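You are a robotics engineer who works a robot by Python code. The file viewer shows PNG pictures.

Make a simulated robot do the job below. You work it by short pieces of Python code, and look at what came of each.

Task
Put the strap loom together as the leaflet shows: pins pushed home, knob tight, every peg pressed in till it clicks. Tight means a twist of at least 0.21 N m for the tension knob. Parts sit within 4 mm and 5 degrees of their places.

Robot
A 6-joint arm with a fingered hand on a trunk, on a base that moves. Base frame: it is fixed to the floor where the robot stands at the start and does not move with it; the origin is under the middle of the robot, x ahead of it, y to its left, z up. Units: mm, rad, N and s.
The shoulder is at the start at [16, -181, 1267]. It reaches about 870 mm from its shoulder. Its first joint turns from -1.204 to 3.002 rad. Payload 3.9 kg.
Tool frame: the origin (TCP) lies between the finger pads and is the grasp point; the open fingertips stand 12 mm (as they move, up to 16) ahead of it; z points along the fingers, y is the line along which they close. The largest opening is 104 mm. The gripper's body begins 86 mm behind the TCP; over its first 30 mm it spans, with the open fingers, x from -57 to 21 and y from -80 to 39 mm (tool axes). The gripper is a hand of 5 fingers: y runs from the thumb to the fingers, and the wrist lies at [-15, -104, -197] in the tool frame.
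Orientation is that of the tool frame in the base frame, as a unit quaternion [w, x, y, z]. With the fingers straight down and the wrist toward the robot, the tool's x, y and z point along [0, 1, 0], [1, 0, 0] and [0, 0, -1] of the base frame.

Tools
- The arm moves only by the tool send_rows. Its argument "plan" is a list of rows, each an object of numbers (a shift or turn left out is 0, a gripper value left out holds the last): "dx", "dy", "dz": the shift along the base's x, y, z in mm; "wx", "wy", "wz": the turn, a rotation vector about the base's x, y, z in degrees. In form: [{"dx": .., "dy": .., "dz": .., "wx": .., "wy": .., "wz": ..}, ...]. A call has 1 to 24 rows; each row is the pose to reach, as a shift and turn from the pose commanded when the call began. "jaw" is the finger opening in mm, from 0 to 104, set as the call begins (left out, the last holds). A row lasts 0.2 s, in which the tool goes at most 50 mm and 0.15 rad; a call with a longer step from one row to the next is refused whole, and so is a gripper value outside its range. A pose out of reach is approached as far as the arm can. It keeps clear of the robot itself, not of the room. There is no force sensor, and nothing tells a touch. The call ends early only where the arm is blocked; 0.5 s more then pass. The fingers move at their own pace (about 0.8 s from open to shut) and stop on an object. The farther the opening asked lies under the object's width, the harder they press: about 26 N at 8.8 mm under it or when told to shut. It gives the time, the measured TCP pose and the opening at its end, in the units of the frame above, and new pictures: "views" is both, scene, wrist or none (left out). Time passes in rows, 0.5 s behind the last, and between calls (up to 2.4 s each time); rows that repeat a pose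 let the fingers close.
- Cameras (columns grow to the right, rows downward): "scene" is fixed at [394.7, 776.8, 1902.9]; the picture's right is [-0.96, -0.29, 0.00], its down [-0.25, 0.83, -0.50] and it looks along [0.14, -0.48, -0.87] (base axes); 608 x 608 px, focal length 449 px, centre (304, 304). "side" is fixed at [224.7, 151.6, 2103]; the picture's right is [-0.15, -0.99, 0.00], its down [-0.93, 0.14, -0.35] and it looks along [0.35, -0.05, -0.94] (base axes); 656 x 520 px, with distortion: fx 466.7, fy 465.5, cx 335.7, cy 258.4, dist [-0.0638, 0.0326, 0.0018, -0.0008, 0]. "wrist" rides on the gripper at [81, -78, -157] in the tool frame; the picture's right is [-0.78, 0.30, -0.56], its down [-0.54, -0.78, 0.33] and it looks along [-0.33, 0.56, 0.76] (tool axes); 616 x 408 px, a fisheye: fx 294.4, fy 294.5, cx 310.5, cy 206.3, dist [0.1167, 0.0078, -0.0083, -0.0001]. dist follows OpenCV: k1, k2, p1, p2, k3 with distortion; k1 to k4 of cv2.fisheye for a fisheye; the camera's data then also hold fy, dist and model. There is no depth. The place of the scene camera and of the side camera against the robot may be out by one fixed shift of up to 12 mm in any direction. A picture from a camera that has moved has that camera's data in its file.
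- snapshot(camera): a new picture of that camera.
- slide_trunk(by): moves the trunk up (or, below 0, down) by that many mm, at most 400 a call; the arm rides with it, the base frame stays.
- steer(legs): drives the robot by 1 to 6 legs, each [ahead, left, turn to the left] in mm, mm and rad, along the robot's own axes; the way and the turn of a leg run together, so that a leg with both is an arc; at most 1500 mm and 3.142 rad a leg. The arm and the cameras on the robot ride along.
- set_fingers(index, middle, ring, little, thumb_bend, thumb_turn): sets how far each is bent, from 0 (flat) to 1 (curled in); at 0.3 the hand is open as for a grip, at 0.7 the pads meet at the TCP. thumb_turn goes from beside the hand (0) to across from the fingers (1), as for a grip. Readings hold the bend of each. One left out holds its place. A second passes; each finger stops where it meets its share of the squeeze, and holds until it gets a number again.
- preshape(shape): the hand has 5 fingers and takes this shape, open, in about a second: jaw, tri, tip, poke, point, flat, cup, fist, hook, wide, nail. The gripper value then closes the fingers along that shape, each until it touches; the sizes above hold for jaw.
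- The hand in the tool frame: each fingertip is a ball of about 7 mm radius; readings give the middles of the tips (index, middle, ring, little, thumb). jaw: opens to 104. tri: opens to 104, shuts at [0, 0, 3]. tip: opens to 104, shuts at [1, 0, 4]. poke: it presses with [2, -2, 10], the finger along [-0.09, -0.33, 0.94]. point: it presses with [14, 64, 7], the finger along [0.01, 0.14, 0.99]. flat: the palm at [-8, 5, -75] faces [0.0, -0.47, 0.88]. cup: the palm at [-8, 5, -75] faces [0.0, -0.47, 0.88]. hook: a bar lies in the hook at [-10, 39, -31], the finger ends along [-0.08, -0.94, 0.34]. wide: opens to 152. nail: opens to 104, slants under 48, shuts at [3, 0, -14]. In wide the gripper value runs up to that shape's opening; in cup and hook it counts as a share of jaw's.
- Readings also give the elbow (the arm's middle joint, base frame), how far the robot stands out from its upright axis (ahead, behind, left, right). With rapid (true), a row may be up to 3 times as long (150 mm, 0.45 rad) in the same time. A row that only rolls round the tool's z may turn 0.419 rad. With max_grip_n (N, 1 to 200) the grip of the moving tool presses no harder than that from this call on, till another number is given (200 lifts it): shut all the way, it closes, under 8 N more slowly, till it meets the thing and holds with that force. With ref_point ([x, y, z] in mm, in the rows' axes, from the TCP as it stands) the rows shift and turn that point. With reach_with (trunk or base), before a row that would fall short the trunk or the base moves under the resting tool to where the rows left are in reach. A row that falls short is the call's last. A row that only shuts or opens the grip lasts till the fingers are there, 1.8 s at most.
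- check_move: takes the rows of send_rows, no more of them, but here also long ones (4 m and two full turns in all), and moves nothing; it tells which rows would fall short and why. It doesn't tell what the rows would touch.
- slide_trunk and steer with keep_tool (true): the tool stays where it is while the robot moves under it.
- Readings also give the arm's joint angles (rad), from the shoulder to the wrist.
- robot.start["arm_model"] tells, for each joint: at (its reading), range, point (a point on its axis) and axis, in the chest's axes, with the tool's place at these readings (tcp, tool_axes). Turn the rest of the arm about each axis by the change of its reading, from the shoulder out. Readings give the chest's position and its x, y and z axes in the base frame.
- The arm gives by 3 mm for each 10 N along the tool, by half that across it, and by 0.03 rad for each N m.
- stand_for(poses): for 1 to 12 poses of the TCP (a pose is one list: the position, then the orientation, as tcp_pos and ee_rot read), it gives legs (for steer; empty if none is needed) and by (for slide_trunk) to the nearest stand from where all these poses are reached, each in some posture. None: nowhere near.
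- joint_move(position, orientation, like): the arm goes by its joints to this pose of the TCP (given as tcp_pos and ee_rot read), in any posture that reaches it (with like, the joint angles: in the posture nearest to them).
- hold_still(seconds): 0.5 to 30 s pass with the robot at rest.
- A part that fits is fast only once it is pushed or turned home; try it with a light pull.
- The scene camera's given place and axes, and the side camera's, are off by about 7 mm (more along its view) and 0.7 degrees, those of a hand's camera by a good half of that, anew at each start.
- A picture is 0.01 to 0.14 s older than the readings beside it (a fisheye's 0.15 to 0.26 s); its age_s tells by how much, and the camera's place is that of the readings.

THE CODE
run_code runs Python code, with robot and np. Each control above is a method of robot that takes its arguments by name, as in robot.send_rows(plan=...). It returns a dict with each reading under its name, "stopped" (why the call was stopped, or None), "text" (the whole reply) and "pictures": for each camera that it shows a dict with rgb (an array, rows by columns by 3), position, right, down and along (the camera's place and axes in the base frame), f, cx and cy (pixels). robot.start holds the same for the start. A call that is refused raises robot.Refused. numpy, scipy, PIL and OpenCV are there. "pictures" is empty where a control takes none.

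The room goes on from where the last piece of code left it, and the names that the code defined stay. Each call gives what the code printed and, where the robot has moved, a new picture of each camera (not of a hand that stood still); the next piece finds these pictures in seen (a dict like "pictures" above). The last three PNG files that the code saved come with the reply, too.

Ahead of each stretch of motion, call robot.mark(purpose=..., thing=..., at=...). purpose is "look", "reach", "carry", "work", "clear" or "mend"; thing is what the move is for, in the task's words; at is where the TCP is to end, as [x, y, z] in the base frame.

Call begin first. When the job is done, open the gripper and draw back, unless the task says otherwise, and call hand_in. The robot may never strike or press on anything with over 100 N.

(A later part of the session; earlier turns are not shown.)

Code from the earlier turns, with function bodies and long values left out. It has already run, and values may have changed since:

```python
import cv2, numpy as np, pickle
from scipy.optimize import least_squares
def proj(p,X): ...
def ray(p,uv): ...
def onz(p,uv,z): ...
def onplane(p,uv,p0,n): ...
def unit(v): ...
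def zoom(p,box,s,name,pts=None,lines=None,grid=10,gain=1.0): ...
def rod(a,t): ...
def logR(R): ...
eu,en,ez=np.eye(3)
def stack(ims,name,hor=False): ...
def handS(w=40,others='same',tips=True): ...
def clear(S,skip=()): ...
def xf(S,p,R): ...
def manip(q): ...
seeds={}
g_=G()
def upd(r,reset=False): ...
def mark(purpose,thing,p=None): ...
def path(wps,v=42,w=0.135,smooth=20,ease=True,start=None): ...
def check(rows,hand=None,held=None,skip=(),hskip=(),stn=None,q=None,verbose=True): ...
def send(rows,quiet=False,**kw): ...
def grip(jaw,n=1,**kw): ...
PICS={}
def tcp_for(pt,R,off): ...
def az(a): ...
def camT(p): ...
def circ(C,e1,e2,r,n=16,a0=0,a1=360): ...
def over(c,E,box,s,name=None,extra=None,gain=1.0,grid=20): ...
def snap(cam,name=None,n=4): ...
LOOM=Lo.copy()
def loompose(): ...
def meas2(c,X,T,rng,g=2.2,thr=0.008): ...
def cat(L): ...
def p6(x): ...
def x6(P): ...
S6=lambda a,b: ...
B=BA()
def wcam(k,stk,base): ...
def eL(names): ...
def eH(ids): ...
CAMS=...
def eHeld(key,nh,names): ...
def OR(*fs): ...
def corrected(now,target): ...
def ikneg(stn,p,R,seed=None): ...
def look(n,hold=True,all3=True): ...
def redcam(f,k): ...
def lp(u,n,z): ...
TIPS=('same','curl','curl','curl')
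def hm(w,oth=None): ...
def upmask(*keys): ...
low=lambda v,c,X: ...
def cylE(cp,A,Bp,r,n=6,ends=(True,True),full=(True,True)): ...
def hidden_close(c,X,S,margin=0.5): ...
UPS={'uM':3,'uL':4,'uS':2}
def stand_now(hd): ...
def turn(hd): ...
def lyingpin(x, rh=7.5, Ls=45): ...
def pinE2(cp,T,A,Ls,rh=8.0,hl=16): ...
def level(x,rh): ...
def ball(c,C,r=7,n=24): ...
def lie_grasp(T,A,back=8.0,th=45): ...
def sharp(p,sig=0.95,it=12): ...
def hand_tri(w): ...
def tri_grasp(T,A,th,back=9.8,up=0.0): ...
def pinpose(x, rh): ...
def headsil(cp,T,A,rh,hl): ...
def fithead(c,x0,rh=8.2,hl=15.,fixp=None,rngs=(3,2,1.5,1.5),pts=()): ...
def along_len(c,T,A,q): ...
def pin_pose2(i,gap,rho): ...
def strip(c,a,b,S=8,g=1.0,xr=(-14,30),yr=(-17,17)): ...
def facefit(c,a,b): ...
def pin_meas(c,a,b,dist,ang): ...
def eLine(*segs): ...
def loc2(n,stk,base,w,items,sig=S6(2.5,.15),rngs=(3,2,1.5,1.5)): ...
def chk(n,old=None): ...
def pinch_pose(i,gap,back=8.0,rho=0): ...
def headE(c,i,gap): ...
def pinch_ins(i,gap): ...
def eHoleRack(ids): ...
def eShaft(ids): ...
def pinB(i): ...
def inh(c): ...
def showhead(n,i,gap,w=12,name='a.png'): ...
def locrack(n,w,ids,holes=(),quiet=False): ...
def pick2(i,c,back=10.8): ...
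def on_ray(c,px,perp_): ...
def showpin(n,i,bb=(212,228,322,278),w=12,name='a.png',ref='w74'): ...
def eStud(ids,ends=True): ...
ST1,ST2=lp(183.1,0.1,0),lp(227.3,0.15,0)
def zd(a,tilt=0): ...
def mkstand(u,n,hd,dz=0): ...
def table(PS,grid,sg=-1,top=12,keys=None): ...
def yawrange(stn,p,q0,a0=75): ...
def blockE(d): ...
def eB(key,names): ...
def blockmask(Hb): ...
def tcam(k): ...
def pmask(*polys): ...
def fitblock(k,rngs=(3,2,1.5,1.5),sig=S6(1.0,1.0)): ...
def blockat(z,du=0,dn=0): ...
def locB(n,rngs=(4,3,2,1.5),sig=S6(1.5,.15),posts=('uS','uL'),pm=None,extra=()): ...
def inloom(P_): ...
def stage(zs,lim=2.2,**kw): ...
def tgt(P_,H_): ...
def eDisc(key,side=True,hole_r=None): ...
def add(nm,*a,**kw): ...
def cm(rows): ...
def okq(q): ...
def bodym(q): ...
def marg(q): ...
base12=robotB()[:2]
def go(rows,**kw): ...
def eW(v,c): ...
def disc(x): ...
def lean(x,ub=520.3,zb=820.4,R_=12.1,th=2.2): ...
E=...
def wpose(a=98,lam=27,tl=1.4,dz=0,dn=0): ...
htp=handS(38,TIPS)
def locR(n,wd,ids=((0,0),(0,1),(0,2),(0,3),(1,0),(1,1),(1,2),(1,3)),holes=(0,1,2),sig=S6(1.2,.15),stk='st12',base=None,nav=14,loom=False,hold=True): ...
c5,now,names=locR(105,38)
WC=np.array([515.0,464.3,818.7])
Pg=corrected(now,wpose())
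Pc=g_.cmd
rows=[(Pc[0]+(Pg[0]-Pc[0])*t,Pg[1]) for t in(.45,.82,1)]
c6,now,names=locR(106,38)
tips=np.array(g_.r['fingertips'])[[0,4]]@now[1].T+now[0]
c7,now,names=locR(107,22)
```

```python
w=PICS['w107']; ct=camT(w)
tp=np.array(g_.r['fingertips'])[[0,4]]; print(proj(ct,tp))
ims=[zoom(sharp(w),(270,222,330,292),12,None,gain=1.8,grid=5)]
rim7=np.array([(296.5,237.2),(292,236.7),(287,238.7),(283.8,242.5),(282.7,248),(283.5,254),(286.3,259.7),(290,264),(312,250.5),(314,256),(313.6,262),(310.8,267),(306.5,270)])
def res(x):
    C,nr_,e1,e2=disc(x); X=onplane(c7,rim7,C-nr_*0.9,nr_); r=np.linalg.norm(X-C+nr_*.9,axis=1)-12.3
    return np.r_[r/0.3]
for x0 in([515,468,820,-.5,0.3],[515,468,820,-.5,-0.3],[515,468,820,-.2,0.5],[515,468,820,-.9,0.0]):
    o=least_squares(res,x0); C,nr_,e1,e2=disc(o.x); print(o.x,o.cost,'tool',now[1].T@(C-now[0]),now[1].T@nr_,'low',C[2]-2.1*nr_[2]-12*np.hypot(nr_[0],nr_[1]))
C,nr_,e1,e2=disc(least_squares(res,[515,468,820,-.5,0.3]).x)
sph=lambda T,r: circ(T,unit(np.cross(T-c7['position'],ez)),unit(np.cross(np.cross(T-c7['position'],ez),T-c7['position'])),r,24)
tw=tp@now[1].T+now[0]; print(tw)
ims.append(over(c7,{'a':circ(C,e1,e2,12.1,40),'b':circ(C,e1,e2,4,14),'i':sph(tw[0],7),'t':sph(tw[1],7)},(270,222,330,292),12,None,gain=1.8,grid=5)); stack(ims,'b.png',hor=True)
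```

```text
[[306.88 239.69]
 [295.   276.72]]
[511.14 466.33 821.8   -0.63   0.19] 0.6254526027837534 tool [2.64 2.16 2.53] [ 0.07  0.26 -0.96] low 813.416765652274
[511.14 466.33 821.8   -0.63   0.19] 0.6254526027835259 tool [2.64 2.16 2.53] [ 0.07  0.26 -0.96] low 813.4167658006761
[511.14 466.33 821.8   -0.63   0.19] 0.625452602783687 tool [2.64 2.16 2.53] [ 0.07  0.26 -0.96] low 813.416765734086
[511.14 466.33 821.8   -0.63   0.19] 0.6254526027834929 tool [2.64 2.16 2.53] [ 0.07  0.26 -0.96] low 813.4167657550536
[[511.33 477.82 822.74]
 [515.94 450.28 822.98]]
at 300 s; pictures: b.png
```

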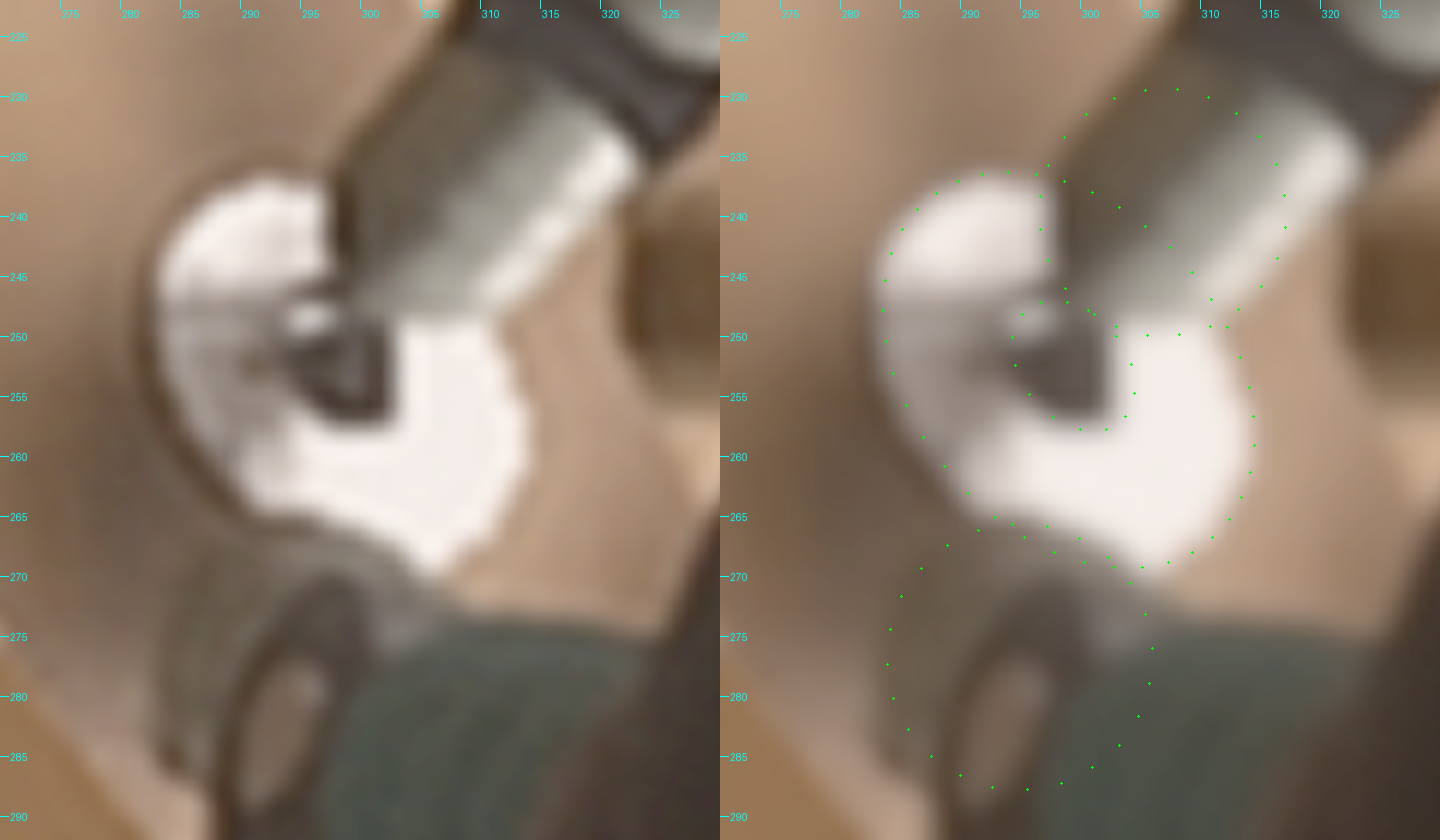

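```python
Pc=g_.cmd; rows=[(Pc[0]-eu*d,Pc[1]) for d in(4,9,14,17)]; c_=check(rows,handS(20,TIPS),skip=('washer','wbar','rack'))
mark('mend','washer',rows[-1][0]); go(rows); print(g_.r['fingertips'])
c8,now,names=locR(108,20); w=PICS['w108']
zoom(sharp(w),(265,215,345,295),11,'b.png',gain=1.8,grid=5)
```

```text
rows=4 ikerr=0.0 marg=0.09 sv=-73..-69 dq=0.03 arm=(147.2, 'pgh00', 3) hand=(10.9, 'pgh03', 76, 0) held=(1000000000.0,) qend=[-0.48  0.31  2.16 -0.26 -1.02  0.09]
t=300.7 tcp=[498.8 463.7 822.2] err=[-0.6 -0.  -0.4] [-0.08  0.25  0.28]deg open=17.1 q=[-0.48  0.3   2.17 -0.26 -1.03  0.08] stop=None
[[0.5, 14.2, 3.9], [-8.7, -2.8, -56.9], [-25.1, -6.3, -62.6], [-37.7, -6.4, -68.6], [-0.3, -14.3, 2.2]]
w108P:24/0.59 w108O:36/0.31
w108 [496.7 464.8 823.6] -cmd [-2.64  1.08  1.04] [-0.22  0.12  0.14] sd [0.13 0.25 0.24]
at 301 s; pictures: scene, wrist, side, b.png
```

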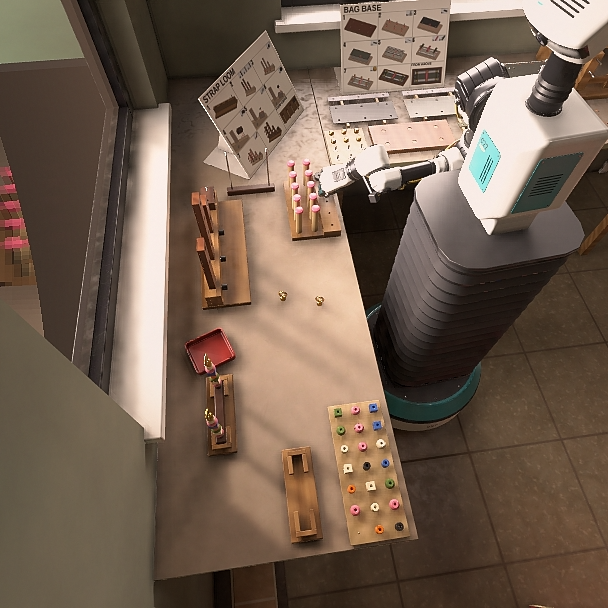

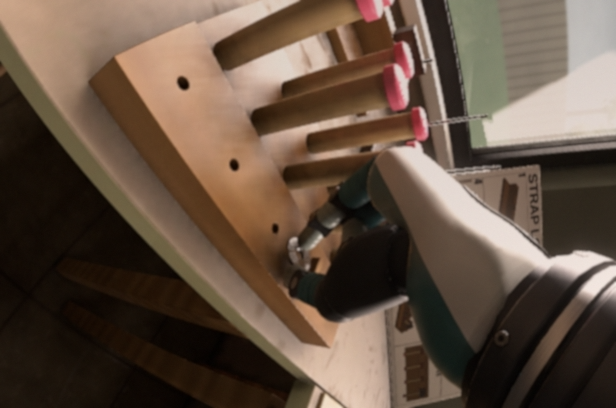

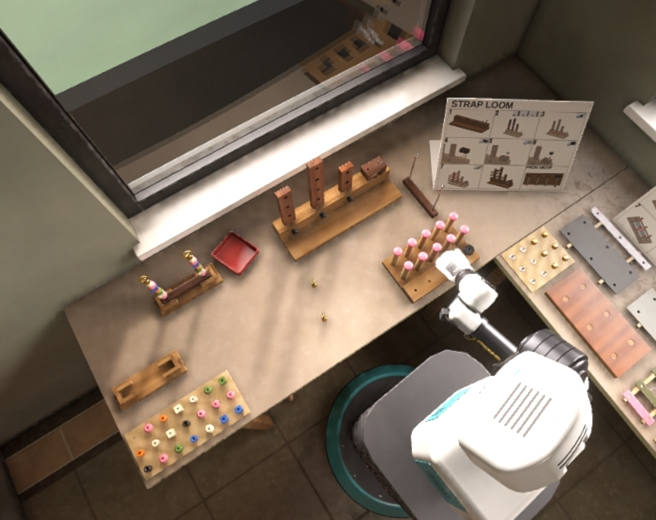

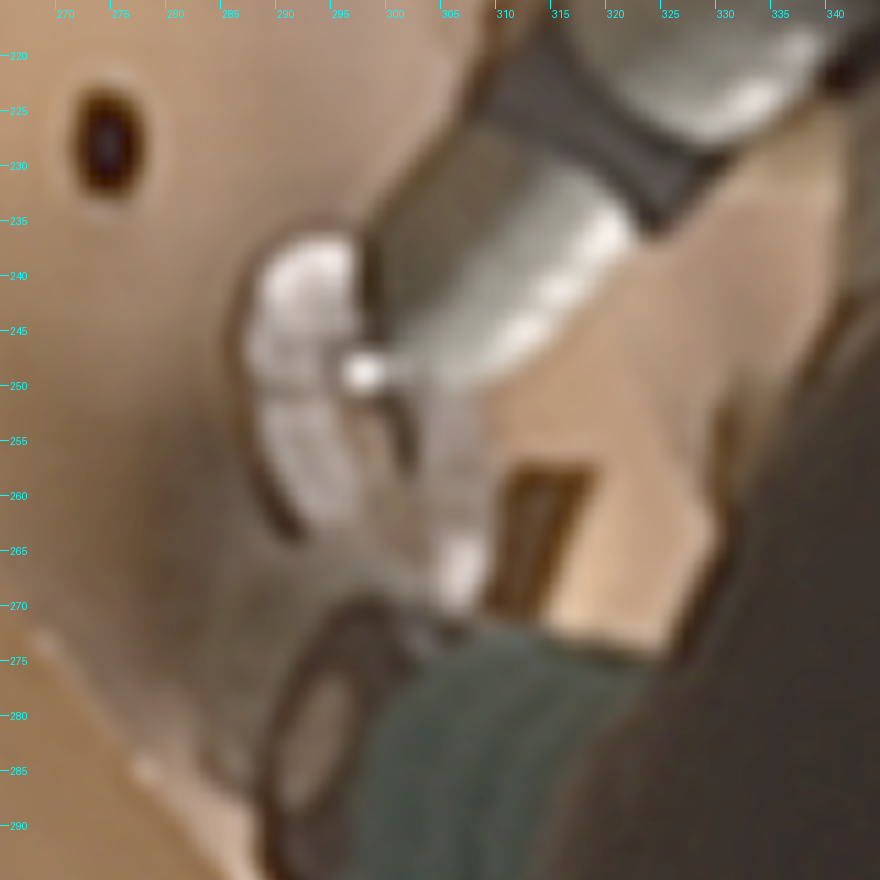

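```python
w=snap('wrist','w108b',n=30); w['tcp']=PICS['w108']['tcp']; ct=camT(w)
rim8=np.array([(297,236.5),(293.3,236.3),(289.5,238.5),(287.3,243),(286.7,249),(288,256),(291,262.5),(308.8,251),(309.7,258),(309.3,265),(307.5,270)])
def discT(x):
    nr_=unit([x[3],x[4],-1]); e1=unit(np.cross([0,1.,0],nr_)); return x[:3],nr_,e1,np.cross(nr_,e1)
def sil(cp,C,nr_,R_=12.1,th=2.2,n=60):
    """outline of a disc with mid-plane centre C"""
    e1=unit(np.cross([0,1.,0.01],nr_)); e2=np.cross(nr_,e1); X,T=circ(C,e1,e2,R_,n); out=(X-C)/R_; s=np.sign((cp-C)@nr_)
    return X-nr_[None]*(th/2*s*np.sign(((cp-X)*out).sum(1)))[:,None]*0.8,T
def polyd(P,Q):
    A=Q; Bq=np.roll(Q,-1,0); d=Bq-A; t=np.clip(((P[:,None]-A)*d).sum(2)/(d*d).sum(1),0,1); v=P[:,None]-A-t[...,None]*d; D_=np.linalg.norm(v,axis=2); i=D_.argmin(1); k=np.arange(len(P))
    return D_[k,i]*np.sign(d[i,0]*v[k,i,1]-d[i,1]*v[k,i,0])
tp=np.array(g_.r['fingertips'])[[0,4]]
for zc in(3,5,7,9):
    def res(x):
        C,nr_,e1,e2=discT(x); return np.r_[polyd(rim8,proj(ct,sil(ct['position'],C,nr_)[0]))/0.4,(x[2]-zc)/0.05]
    o=least_squares(res,[1,2,zc,-.4,.3]); C,nr_,e1,e2=discT(o.x); X=circ(C,e1,e2,12.1,200)[0]; Xw=X@now[1].T+now[0]
    print(zc,o.x,round(o.cost,1),'rim-tip',[np.linalg.norm(X-t,axis=1).min().round(1) for t in tp],[(X[np.linalg.norm(X-t,axis=1).argmin()]-t).round(1).tolist() for t in tp],'world normal',(now[1]@nr_).round(2),'low',Xw[:,2].min().round(1))
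    if zc==5: xs=o.x
C,nr_,e1,e2=discT(xs)
stack([zoom(sharp(w),(270,222,330,292),12,None,gain=1.8,grid=5),over(ct,{'a':sil(ct['position'],C,nr_),'b':circ(C+nr_,e1,e2,4,14)},(270,222,330,292),12,None,gain=1.8,grid=5)],'b.png',hor=True)
```

```text
3 [ 2.47  1.27  3.   -0.36  0.32] 1.8 rim-tip [np.float64(4.7), np.float64(4.5)] [[1.6, -1.0, 4.3], [0.0, 4.1, -1.9]] world normal [-0.17  0.25  0.95] low 816.2
5 [ 1.56  2.34  5.   -0.34  0.31] 1.7 rim-tip [np.float64(6.2), np.float64(5.1)] [[2.1, 0.1, 5.8], [0.2, 5.1, -0.3]] world normal [-0.18  0.24  0.95] low 814.8
7 [ 0.65  3.41  7.   -0.33  0.31] 2.4 rim-tip [np.float64(7.8), np.float64(6.3)] [[2.9, 1.0, 7.2], [0.4, 6.1, 1.4]] world normal [-0.19  0.24  0.95] low 813.4
9 [-0.26  4.45  9.   -0.31  0.3 ] 3.7 rim-tip [np.float64(9.4), np.float64(7.9)] [[4.3, 1.4, 8.2], [0.3, 7.2, 3.2]] world normal [-0.2   0.23  0.95] low 812.1
at 301 s; pictures: b.png
```

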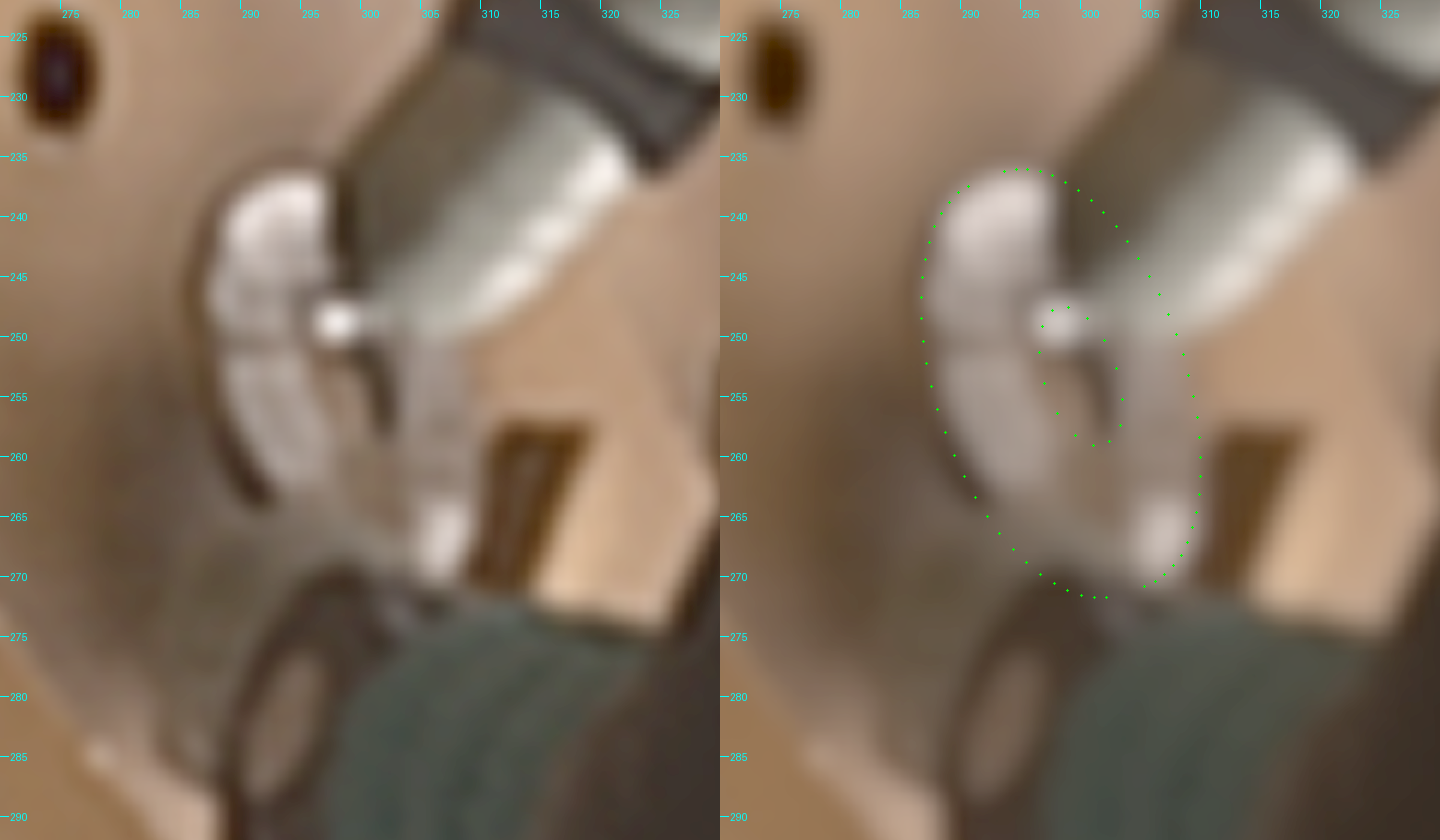

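```python
Pc=g_.cmd; mark('carry','washer',ST2+ez*45)
go([(Pc[0]+ez*d,Pc[1]) for d in(5,12)]); print(g_.r['fingertips'])
c9,now,names=locR(109,17,nav=24); w=PICS['w109']; ct=camT(w)
stack([zoom(sharp(PICS['w108b']),(270,222,330,292),12,None,gain=1.8,grid=5),zoom(sharp(w),(270,222,330,292),12,None,gain=1.8,grid=5)],'b.png',hor=True)
```

```text
t=302.1 tcp=[499.1 464.4 834.5] err=[-0.3  0.6 -0.1] [-0.01  0.16  0.29]deg open=17.0 q=[-0.48  0.31  2.21 -0.25 -1.07  0.07] stop=None
[[0.4, 13.6, 2.7], [-8.7, -2.8, -56.9], [-25.1, -6.3, -62.6], [-37.7, -6.4, -68.6], [-0.3, -14.3, 2.2]]
w109P:29/0.47 w109O:36/0.29
w109 [496.4 464.3 834.9] -cmd [-2.98  0.57  0.35] [-0.19  0.12  0.01] sd [0.14 0.24 0.25]
at 303 s; pictures: scene, wrist, side, b.png
```

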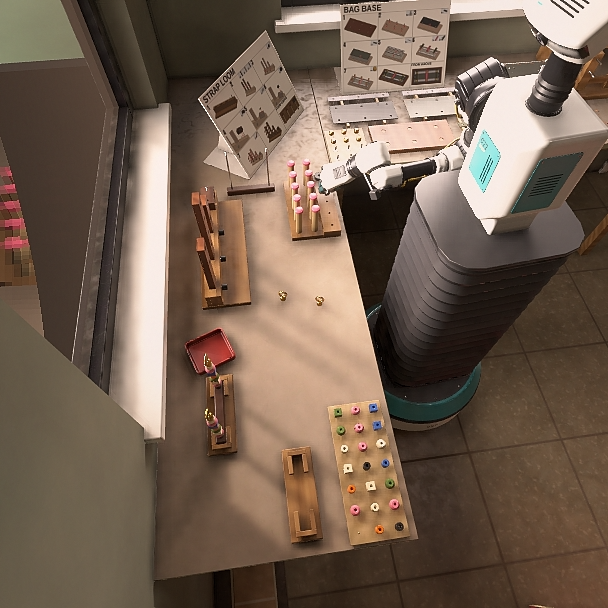

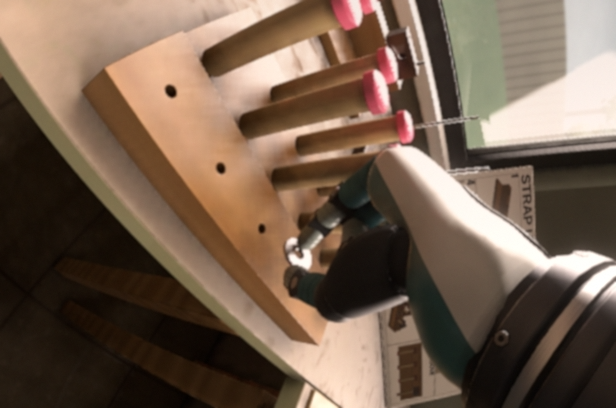

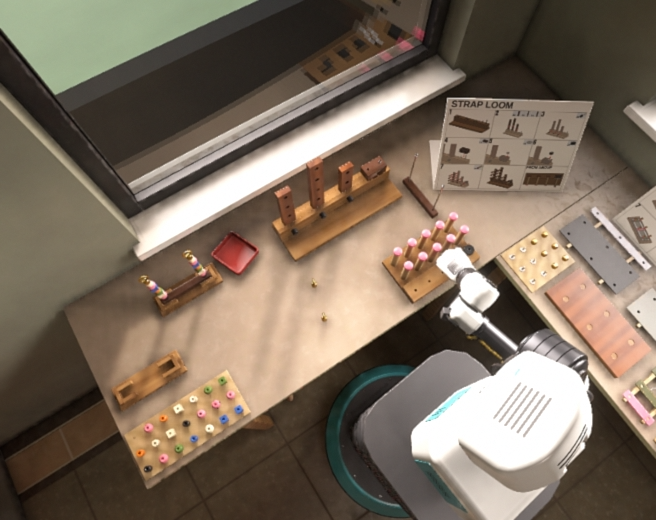

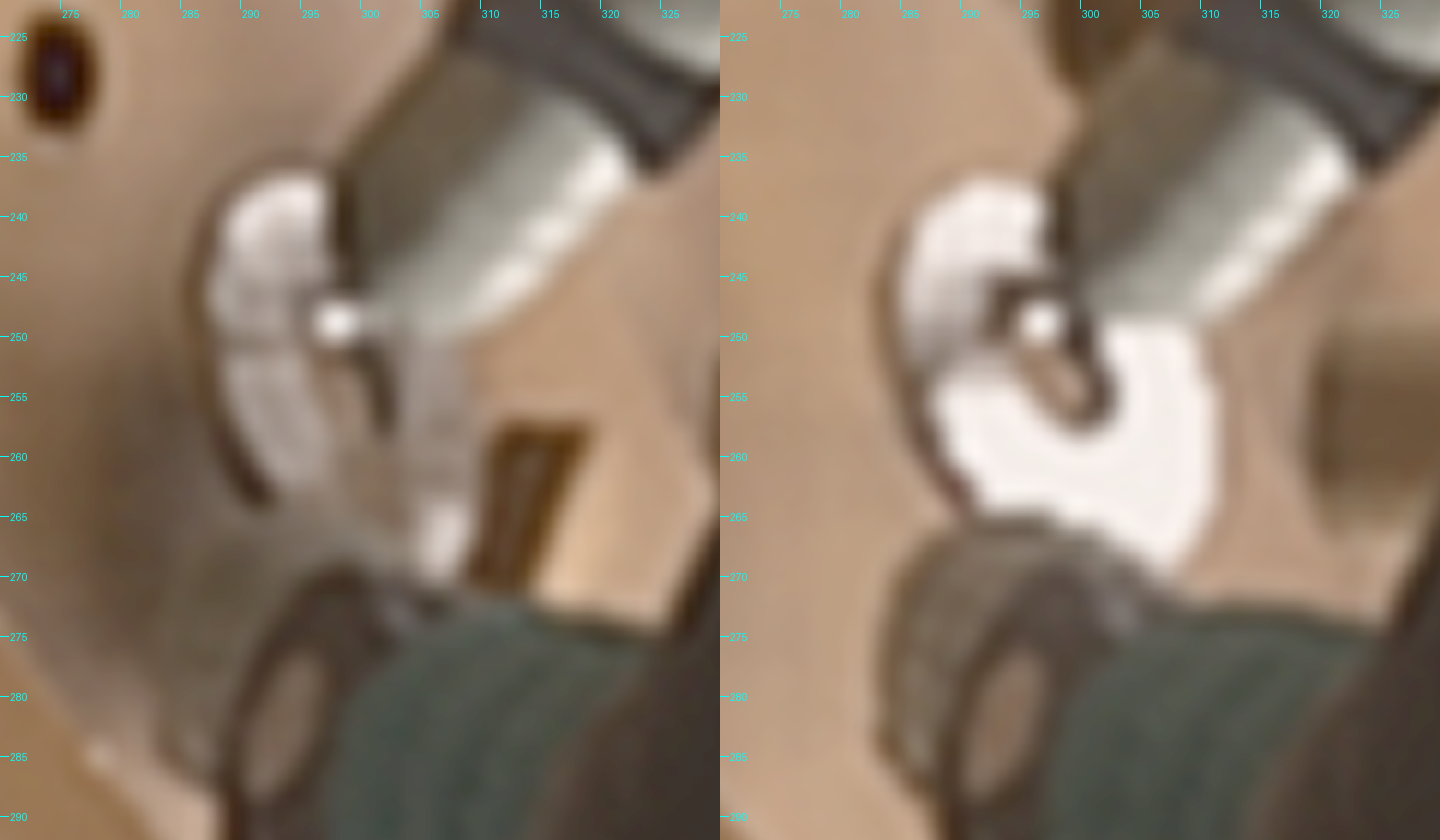

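```python
def fitwasher(w,x0,rim=None,zc=5.5,show=True):
    ct=camT(w); tp=np.array(g_.r['fingertips'])[[0,4]]; x=np.array(x0,float)
    pm=pmask([(296,225),(296.5,247),(301,251),(312,251),(330,235),(330,215)],[(280,262),(292,262.5),(300,264),(308,269),(330,269),(330,300),(280,300)])
    for it in range(4):
        if rim is None or it>0:
            C,nr_,e1,e2=discT(x); X,T=sil(ct['position'],C,nr_,n=48); uv,nn,ok=meas2(ct,X,T,2.0 if it<2 else 1.2,1.9,0.008); ok&=~pm(None,ct,X); P=uv[ok]
        else: P=rim
        def res(x):
            C,nr_,e1,e2=discT(x); return np.r_[polyd(P,proj(ct,sil(ct['position'],C,nr_)[0]))/0.4,(x[2]-zc)/0.05]
        o=least_squares(res,x,loss='soft_l1'); x=o.x
    C,nr_,e1,e2=discT(x); X=circ(C,e1,e2,12.1,200)[0]
    print('washer',x.round(2),len(P),round(o.cost,1),'rim-tip',[np.linalg.norm(X-t,axis=1).min().round(1) for t in tp],'px',proj(ct,C))
    if show: stack([zoom(sharp(w),(270,222,330,292),10,None,gain=1.5,grid=5),over(ct,{'a':sil(ct['position'],C,nr_),'b':circ(C+nr_,e1,e2,4,14)},(270,222,330,292),10,None,gain=1.5,grid=5)],'b.png',hor=True)
    return x
rim9=np.array([(296,237),(292,236.5),(288,238),(285.5,242),(284.7,248),(286,255),(289.5,262),(309.5,251),(311.3,258),(310.8,265),(308.3,269)])
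xw=fitwasher(w,xs,rim9); Cw,Nw,_,_=discT(xw)
def wtool(a,frac=0.7):
    """tool axes with y toward a that bring the washer (nearly) level"""
    nm=unit(Nw*frac+np.array([0,0,-1.])*(1-frac)); v=np.cross(nm,[0,0,-1.]); Rt=rod(unit(v),np.arcsin(np.linalg.norm(v))); return zd(a)@Rt
for a in(60,72,85):
    R=wtool(a); P=tcp_for(ST2+ez*52,R,Cw); q=ikneg(g_.stn,P,R,seeds[('k2',-1)]); print(a,(R@Nw).round(2),R[:,2].round(2),None if q is None else (q.round(2),round(marg(q),2),round(manip(q)),clear(g_.stn.arm(q)),clear(xf(handS(17,TIPS),P,R))))
```

```text
washer [ 1.31  2.38  5.5  -0.23  0.43] 25 12.5 rim-tip [np.float64(7.6), np.float64(5.6)] px [[298.81 254.04]]
60 [0.11 0.07 0.99] [ 0.27  0.16 -0.95] (array([ 0.81,  0.12,  0.75, -0.62, -0.86,  0.75]), np.float64(0.52), -61, (80.4, 'pgh00', 17), (8.5, 'stud2', 91))
72 [0.1  0.09 0.99] [ 0.23  0.21 -0.95] (array([ 0.75,  0.17,  0.9 , -0.36, -0.81,  0.43]), np.float64(0.57), -69, (75.5, 'pgh00', 17), (8.5, 'stud2', 91))
85 [0.07 0.11 0.99] [ 0.17  0.26 -0.95] (array([ 0.71,  0.23,  0.99, -0.04, -0.79,  0.08]), np.float64(0.63), -77, (79.2, 'pgh01', 17), (8.5, 'stud2', 91))
at 303 s; pictures: b.png
```

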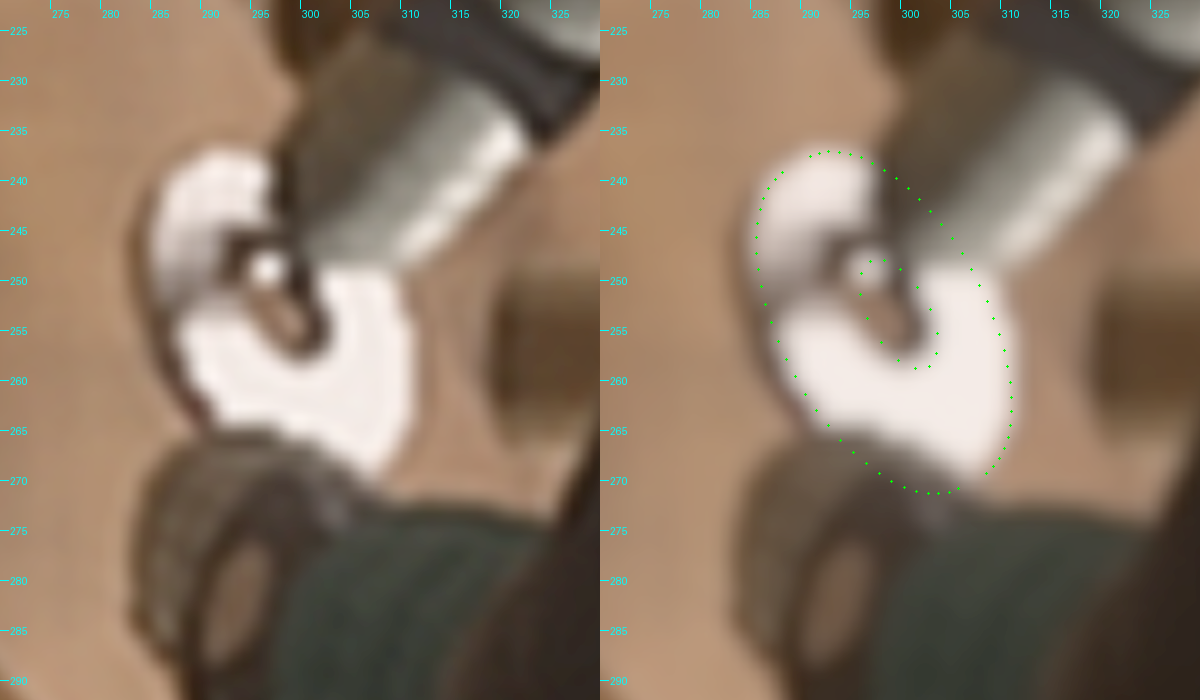

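```python
off=now[0]-g_.cmd[0]; hw=handS(17,TIPS); heldw=np.array([np.r_[Cw,12.5]])
Rp=wtool(78,0.62); Pp=(tcp_for(ST2+ez*(44.7+9),Rp,Cw)-off,Rp)
def lean_pose(p,a,lam,tl): return np.array(p,float),rod(az(a),-np.radians(lam))@zd(a,tl)
best=None
for a1,l1,t1 in((85,22,5),(75,18,8),(70,14,10),(90,20,0)):
    wps=[lean_pose([499,460,880],(98+a1)/2,(27+l1)/2,(1.4+t1)/2),lean_pose([499,468,928],a1,l1,t1),lean_pose([499,540,940],a1,l1*.8,t1),(np.array([495,760,935.]),Rp),(Pp[0]+[0,-4,22],Rp),Pp]
    rows=path(wps,smooth=16,v=38); c_=check(rows,hw,heldw,hskip=('stud2',)); print(a1,l1,t1,c_['sv'].round(0),cm(rows)[:60])
```

```text
rows=14 ikerr=0.0 marg=0.10 sv=-98..-38 dq=0.24 arm=(80.2, 'pgh01', 11) hand=(8.9, 'stud2', 91, 13) held=(8.0, 'block', 13) qend=[ 0.75  0.2   0.94 -0.17 -0.83  0.24]
85 22 5 [-59. -46. -38. -43. -51. -62. -74. -85. -94. -98. -98. -93. -84. -76.] every row is in reach
fingertips at the last pose, as now be
rows=14 ikerr=0.0 marg=0.12 sv=-98..-44 dq=0.25 arm=(80.2, 'pgh01', 11) hand=(8.9, 'stud2', 91, 13) held=(8.0, 'block', 13) qend=[ 0.75  0.2   0.94 -0.17 -0.83  0.24]
75 18 8 [-61. -51. -44. -46. -53. -63. -74. -85. -93. -98. -98. -94. -84. -76.] every row is in reach
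fingertips at the last pose, as now be
rows=15 ikerr=0.0 marg=0.11 sv=-98..-43 dq=0.24 arm=(80.2, 'pgh01', 12) hand=(8.9, 'stud2', 91, 14) held=(8.0, 'block', 14) qend=[ 0.75  0.2   0.94 -0.17 -0.83  0.24]
70 14 10 [-62. -53. -47. -43. -47. -55. -65. -76. -86. -94. -98. -98. -94. -84. -76.] every row is in reach
fingertips at the last pose, as now be
rows=14 ikerr=0.0 marg=0.09 sv=-99..-30 dq=0.24 arm=(80.2, 'pgh01', 11) hand=(8.9, 'stud2', 91, 13) held=(8.0, 'block', 13) qend=[ 0.75  0.2   0.94 -0.17 -0.83  0.24]
90 20 0 [-57. -41. -30. -36. -46. -59. -71. -83. -93. -99. -98. -93. -84. -76.] every row is in reach
fingertips at the last pose, as now be
at 303 s; pictures: scene, wrist, side
```

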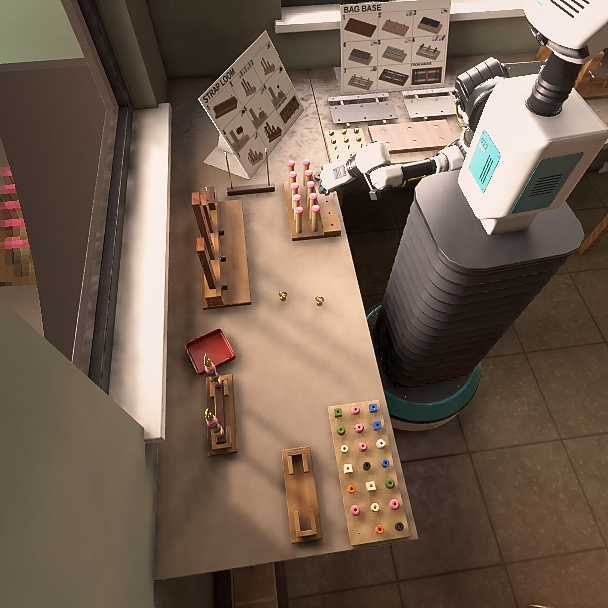

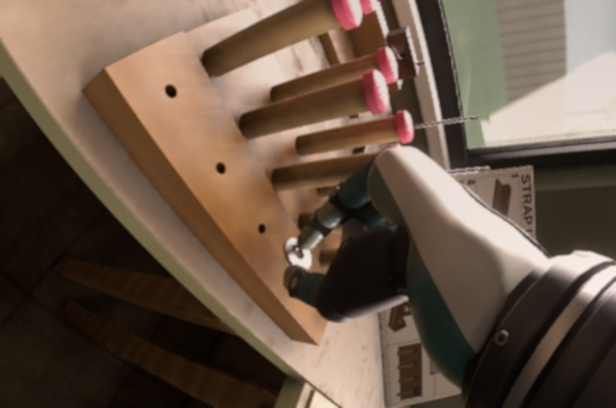

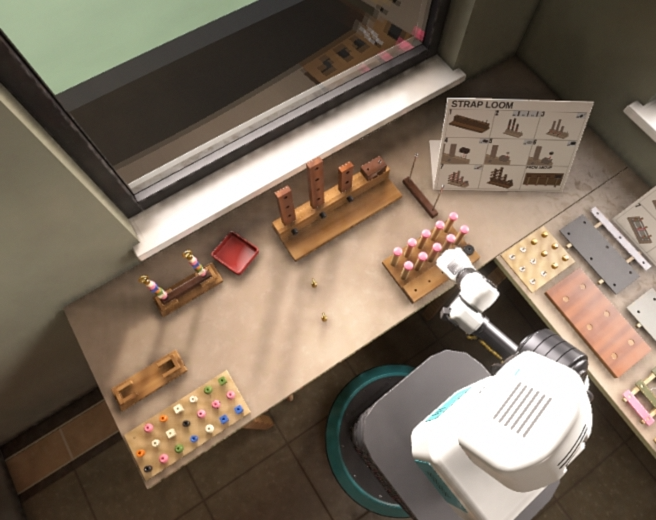

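```python
a1,l1,t1=75,18,8
wps=[lean_pose([499,460,880],(98+a1)/2,(27+l1)/2,(1.4+t1)/2),lean_pose([499,468,928],a1,l1,t1),lean_pose([499,540,940],a1,l1*.8,t1),(np.array([495,760,935.]),Rp),(Pp[0]+[0,-4,22],Rp),Pp]
rows=path(wps,smooth=16,v=34); print([clear(xf(hw,*r))[:2] for r in rows])
mark('carry','washer',Pp[0]-ez*13); go(rows); w=look(110); print(g_.r['fingertips'])
```

```text
[(13.3, 'pgh02'), (13.4, 'pgh02'), (26.4, 'pgh02'), (25.6, 'pgh02'), (28.0, 'pgh02'), (28.6, 'pgh02'), (27.6, 'pgh12'), (31.0, 'pgh12'), (27.4, 'wire2'), (37.6, 'wire2'), (51.1, 'wire2'), (34.2, 'wire1'), (23.9, 'wire1'), (29.3, 'wire1'), (20.1, 'stud2'), (8.9, 'stud2')]
t=307.0 tcp=[504.9 841.6 904.8] err=[-0.3  2.1 -0.4] [-0.05 -0.11 -0.1 ]deg open=16.8 q=[ 0.73  0.2   0.98 -0.18 -0.85  0.25] stop=None
[[0.4, 13.4, 2.7], [-8.7, -2.8, -56.9], [-25.2, -4.8, -64.0], [-37.7, -6.4, -68.6], [-0.2, -13.3, 2.3]]
at 307 s; pictures: scene, wrist, side
```

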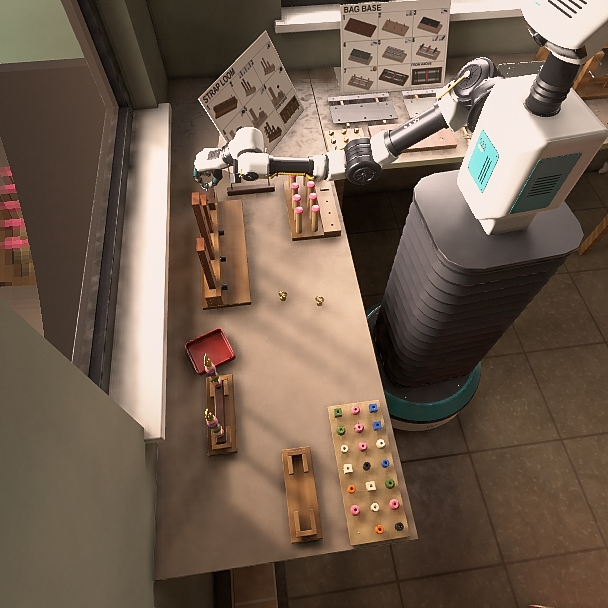

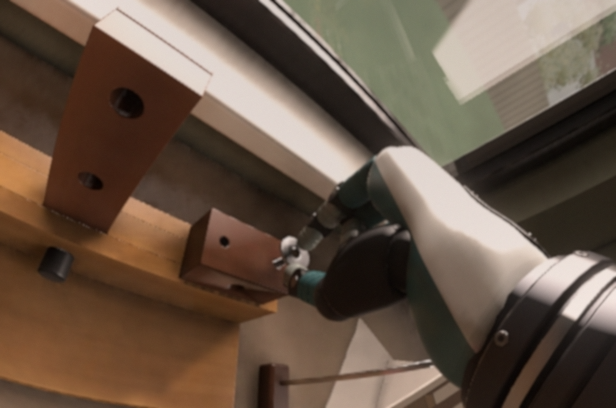

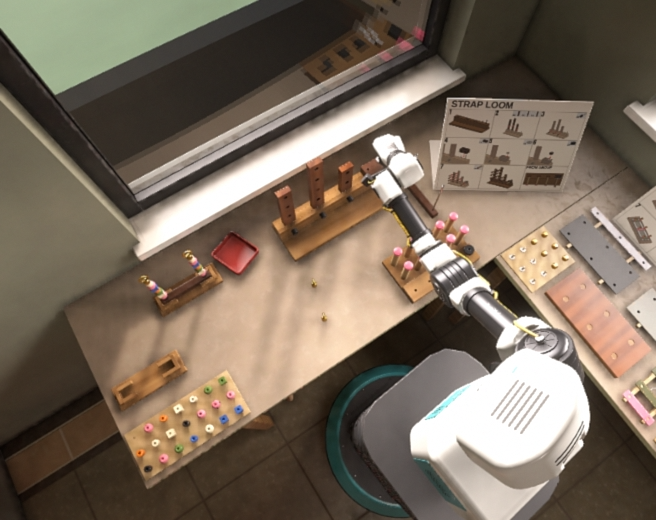

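```python
B.v['bd'][2]=33.0
B.par('BK',x6((lp(205.2,0.15,0),loompose()[1])),np.r_[.4,.4,.05,np.radians([.02,.02,.4])])
handT=[(275,262),(280,238),(296,232),(335,180),(380,145),(420,140),(616,250),(616,408),(440,408),(405,300),(330,325),(283,295)]
def locL(n,pm,stk='st12',base=None,sig=S6(1.5,.15),nav=16,hold=False,free=(),bk=('tf','tk','tl','hl','vfl','vkl','bl'),posts=('uS',),rngs=(4,3,2,1.5)):
    if hold: look(n)
    k='w%d'%n
    if nav: snap('wrist',k,n=nav)
    CAMS[k]=wcam(k,stk,base or base12); B.sg['d'+k]=sig; names=[]
    def add(nm,*a,**kw): B.obs=[o for o in B.obs if o['name']!=nm]; B.add(nm,*a,**kw); names.append(nm)
    Sb=xf(np.array([[x,y,z,9] for x in(-26,-13,0,13,26) for y in(-11,0,11) for z in(9,24)],float),*p6(B.v['BK']))
    add(k+'L',CAMS[k],eL(['bf','bb','pf','pr']),OR(pm,*upmask(*UPS),lambda v,c,X:hidden_close(c,X,Sb,2)))
    for uk in posts:
        add(k+uk[1].lower(),CAMS[k],eHeld(uk,UPS[uk],['fl','fr','ft']),OR(pm,low)); add(k+{'L':'x','M':'y','S':'z'}[uk[1]],redcam(CAMS[k],k),eHeld(uk,UPS[uk],['h*']),pm)
    if bk: add(k+'B',CAMS[k],eB('BK',list(bk)),pm)
    B.solve(['d'+k]+list(free),only=names,rngs=rngs); c=CAMS[k](B.v); now=c['tcpc']
    print(k,now[0].round(1),'-cmd',(now[0]-g_.cmd[0]).round(2),np.degrees(logR(now[1]@g_.cmd[1].T)).round(2),'sd',B.sd['d'+k][:3].round(2)); return c,now,names
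c10,now,names=locL(110,pmask(handT),nav=24,free=['BK']); print(inloom(p6(B.v['BK'])))
B.draw(names,(20,0,340,408),2.6,'a.png',gain=1.4)
w=PICS['w110']; bb=(262,225,322,285); C=now[0]+now[1]@Cw; Nn=now[1]@Nw; e1=unit(np.cross(en,Nn))
studE=lambda c:cat(cylE(c['position'],ST2+ez*33,ST2+ez*44.7,3.0,5))
stack([zoom(sharp(w),bb,12,None,gain=1.6,grid=5),over(c10,{'a':sil(c10['position'],C,Nn),'b':circ(C+Nn,e1,np.cross(Nn,e1),4,14),'s':studE(c10)},bb,12,None,gain=1.6,grid=5)],'b.png',hor=True); print('washer rel stud top',C-ST2-ez*44.7)
```

```text
w110L:53/0.18 w110s:38/0.32 w110z:31/0.29 w110B:63/0.32
w110 [503.6 840.2 904.7] -cmd [-1.68  0.69 -0.43] [-0.01 -0.21 -0.14] sd [0.05 0.18 0.17]
(array([204.91,  -0.2 ,  -0.  ]), array([ 0.  , -0.  ,  0.16]))
washer rel stud top [1.32 0.12 8.22]
at 307 s; pictures: a.png, b.png
```

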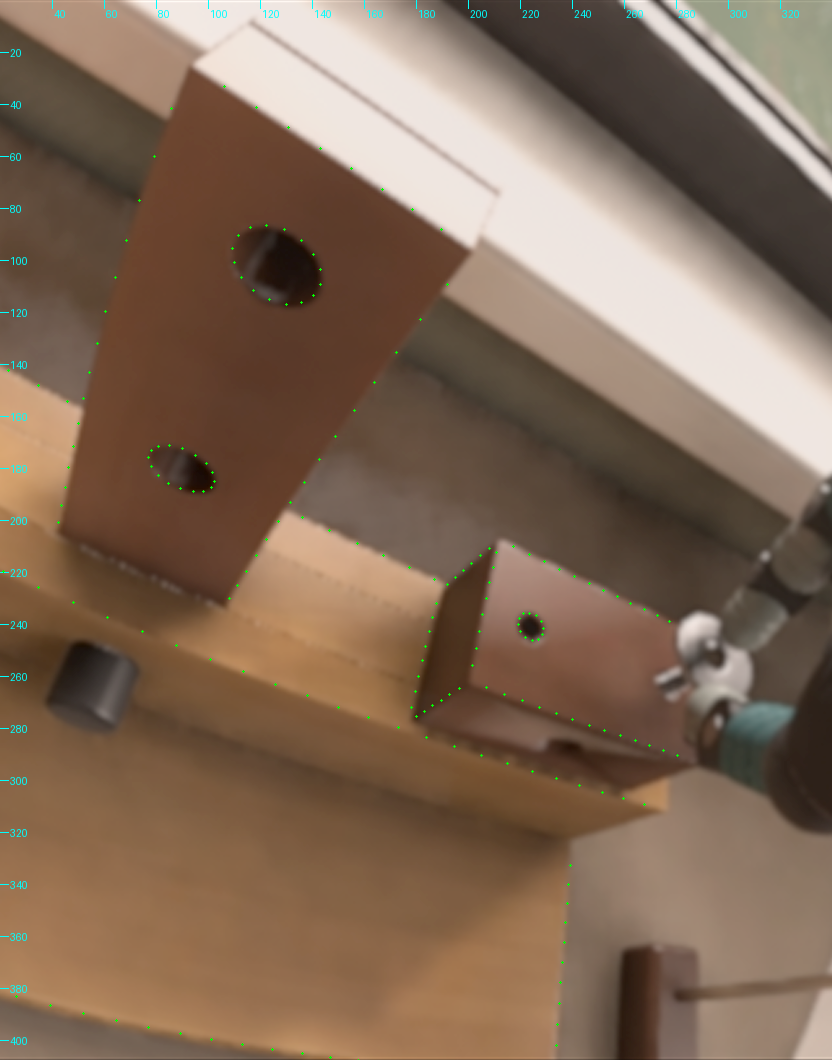

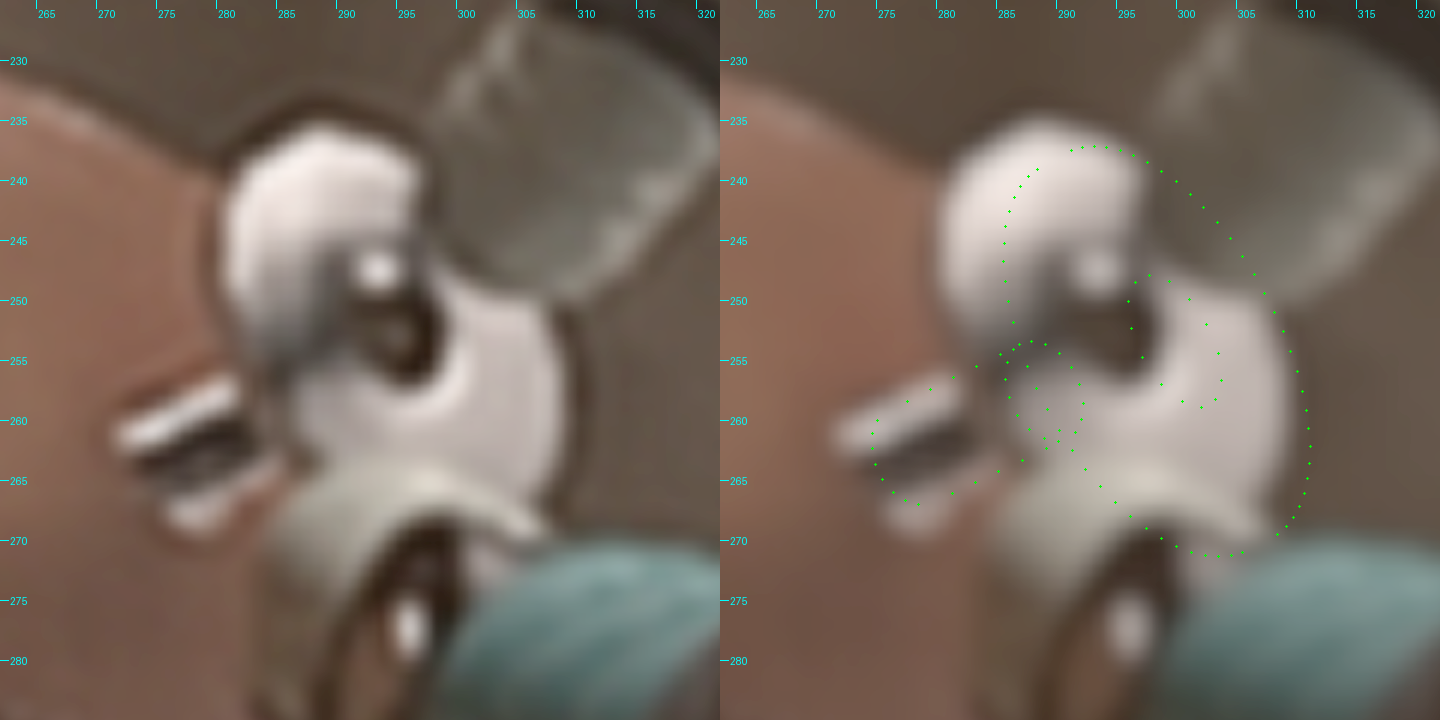

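```python
rim10=np.array([(296,237.7),(293,236),(288.5,235.3),(284,237),(281.2,241),(280.5,247),(281.7,253),(307,250.5),(308.9,256),(308.6,262),(306.5,267)])
ct=camT(w); tp=np.array(g_.r['fingertips'])[[0,4]]
for zc in(3.5,4.5,5.5,6.5,7.5):
    def res(x):
        C,nr_,e1,e2=discT(x); return np.r_[polyd(rim10,proj(ct,sil(ct['position'],C,nr_)[0]))/0.4,(proj(ct,C+nr_*.4)[0]-[294.8,251.8])/0.7,(x[2]-zc)/0.05]
    o=least_squares(res,[3,2,zc,-.2,.3]); C,nr_,e1,e2=discT(o.x); X=circ(C,e1,e2,12.1,200)[0]
    print(zc,o.x,round(o.cost,1),[np.linalg.norm(X-t,axis=1).min().round(1) for t in tp],[(X[np.linalg.norm(X-t,axis=1).argmin()]-t).round(1).tolist() for t in tp],'rel stud',(now[0]+now[1]@C-ST2-ez*44.7).round(1),(now[1]@nr_).round(2))
    if zc==5.5: xw=o.x
C,nr_,e1,e2=discT(xw); over(ct,{'a':sil(ct['position'],C,nr_),'b':circ(C+nr_,e1,e2,4,14)},bb,12,'b.png',gain=1.6,grid=5)
print('stud base by picture',inloom((onz(c10,(277.0,263.2),LOOM[2]+33),np.eye(3)))[0], 'ray',ray(c10,(295,252)))
```

```text
3.5 [ 5.28  1.18  3.5  -0.12  0.39] 1.6 [np.float64(5.7), np.float64(4.6)] [[0.4, -1.9, 5.4], [0.7, 3.9, -2.4]] rel stud [-3.1 -0.6  9.3] [0.   0.13 0.99]
4.5 [ 4.84  1.69  4.5  -0.11  0.39] 1.9 [np.float64(6.4), np.float64(4.6)] [[0.3, -1.3, 6.3], [1.0, 4.2, -1.5]] rel stud [-2.4  0.   8.5] [-0.    0.12  0.99]
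5.5 [ 4.41  2.21  5.5  -0.11  0.38] 2.4 [np.float64(7.3), np.float64(4.7)] [[0.2, -0.6, 7.2], [1.0, 4.6, -0.6]] rel stud [-1.7  0.7  7.8] [-0.01  0.12  0.99]
6.5 [ 3.97  2.73  6.5  -0.1   0.37] 3.2 [np.float64(8.2), np.float64(5.1)] [[-0.3, -0.1, 8.2], [0.9, 5.0, 0.4]] rel stud [-1.   1.3  7. ] [-0.02  0.12  0.99]
7.5 [ 3.53  3.23  7.5  -0.1   0.37] 4.3 [np.float64(9.1), np.float64(5.6)] [[-0.4, 0.6, 9.1], [1.3, 5.3, 1.3]] rel stud [-0.3  1.8  6.2] [-0.02  0.11  0.99]
stud base by picture [226.47  -0.27  33.  ] ray [[ 0.59  0.48 -0.64]]
at 307 s; pictures: b.png
```

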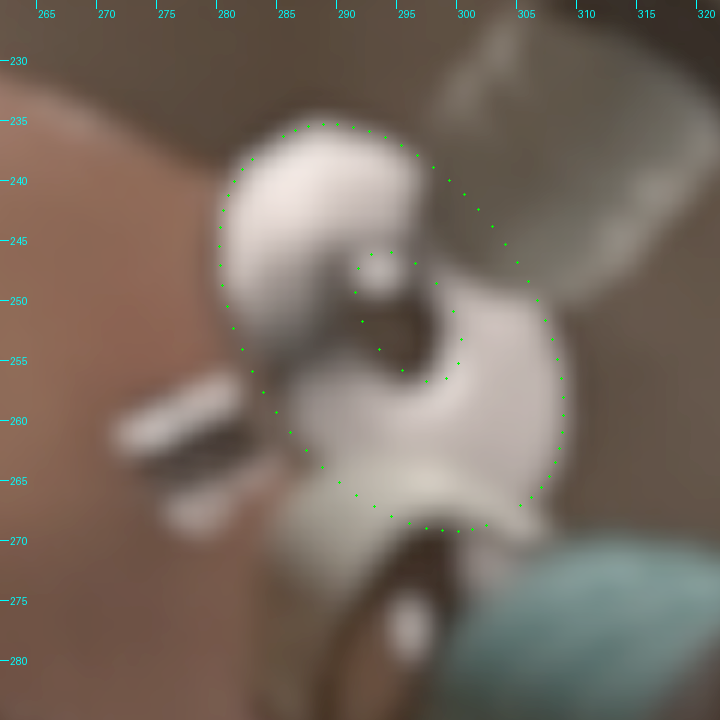

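```python
Pc=g_.cmd; d=np.array([0.6,-1.5,0])
go([(Pc[0]+d*0.7-ez*2.5,Pc[1]),(Pc[0]+d-ez*4.6,Pc[1])])
c11,now,names=locL(111,pmask(handT),nav=24,hold=True); w=PICS['w111']; print(g_.r['fingertips'])
C,nr_,e1,e2=discT([3.97,2.73,6.5,-.1,.37]); Cw=C; Nw=nr_; Cx=now[0]+now[1]@C; Nn=now[1]@nr_; e1=unit(np.cross(en,Nn)); print('rel',Cx-ST2-ez*44.7)
stack([zoom(sharp(w),bb,12,None,gain=1.6,grid=5),over(c11,{'a':sil(c11['position'],Cx,Nn),'b':circ(Cx+Nn,e1,np.cross(Nn,e1),4,14),'s':studE(c11)},bb,12,None,gain=1.6,grid=5)],'b.png',hor=True)
```

```text
t=308.2 tcp=[506.  838.1 899.2] err=[ 0.1  0.1 -1.4] [-0.05 -0.11 -0.1 ]deg open=16.8 q=[ 0.72  0.2   0.98 -0.18 -0.84  0.25] stop=None
w111L:53/0.18 w111s:37/0.29 w111z:31/0.31 w111B:61/0.34
w111 [503.7 838.4 900.1] -cmd [-2.21  0.37 -0.51] [-0.   -0.23 -0.16] sd [0.04 0.13 0.13]
[[0.4, 13.4, 2.7], [-8.7, -2.8, -56.9], [-25.2, -4.8, -64.0], [-37.7, -6.4, -68.6], [-0.2, -13.3, 2.3]]
rel [-0.92 -0.56  2.31]
at 309 s; pictures: scene, wrist, side, b.png
```

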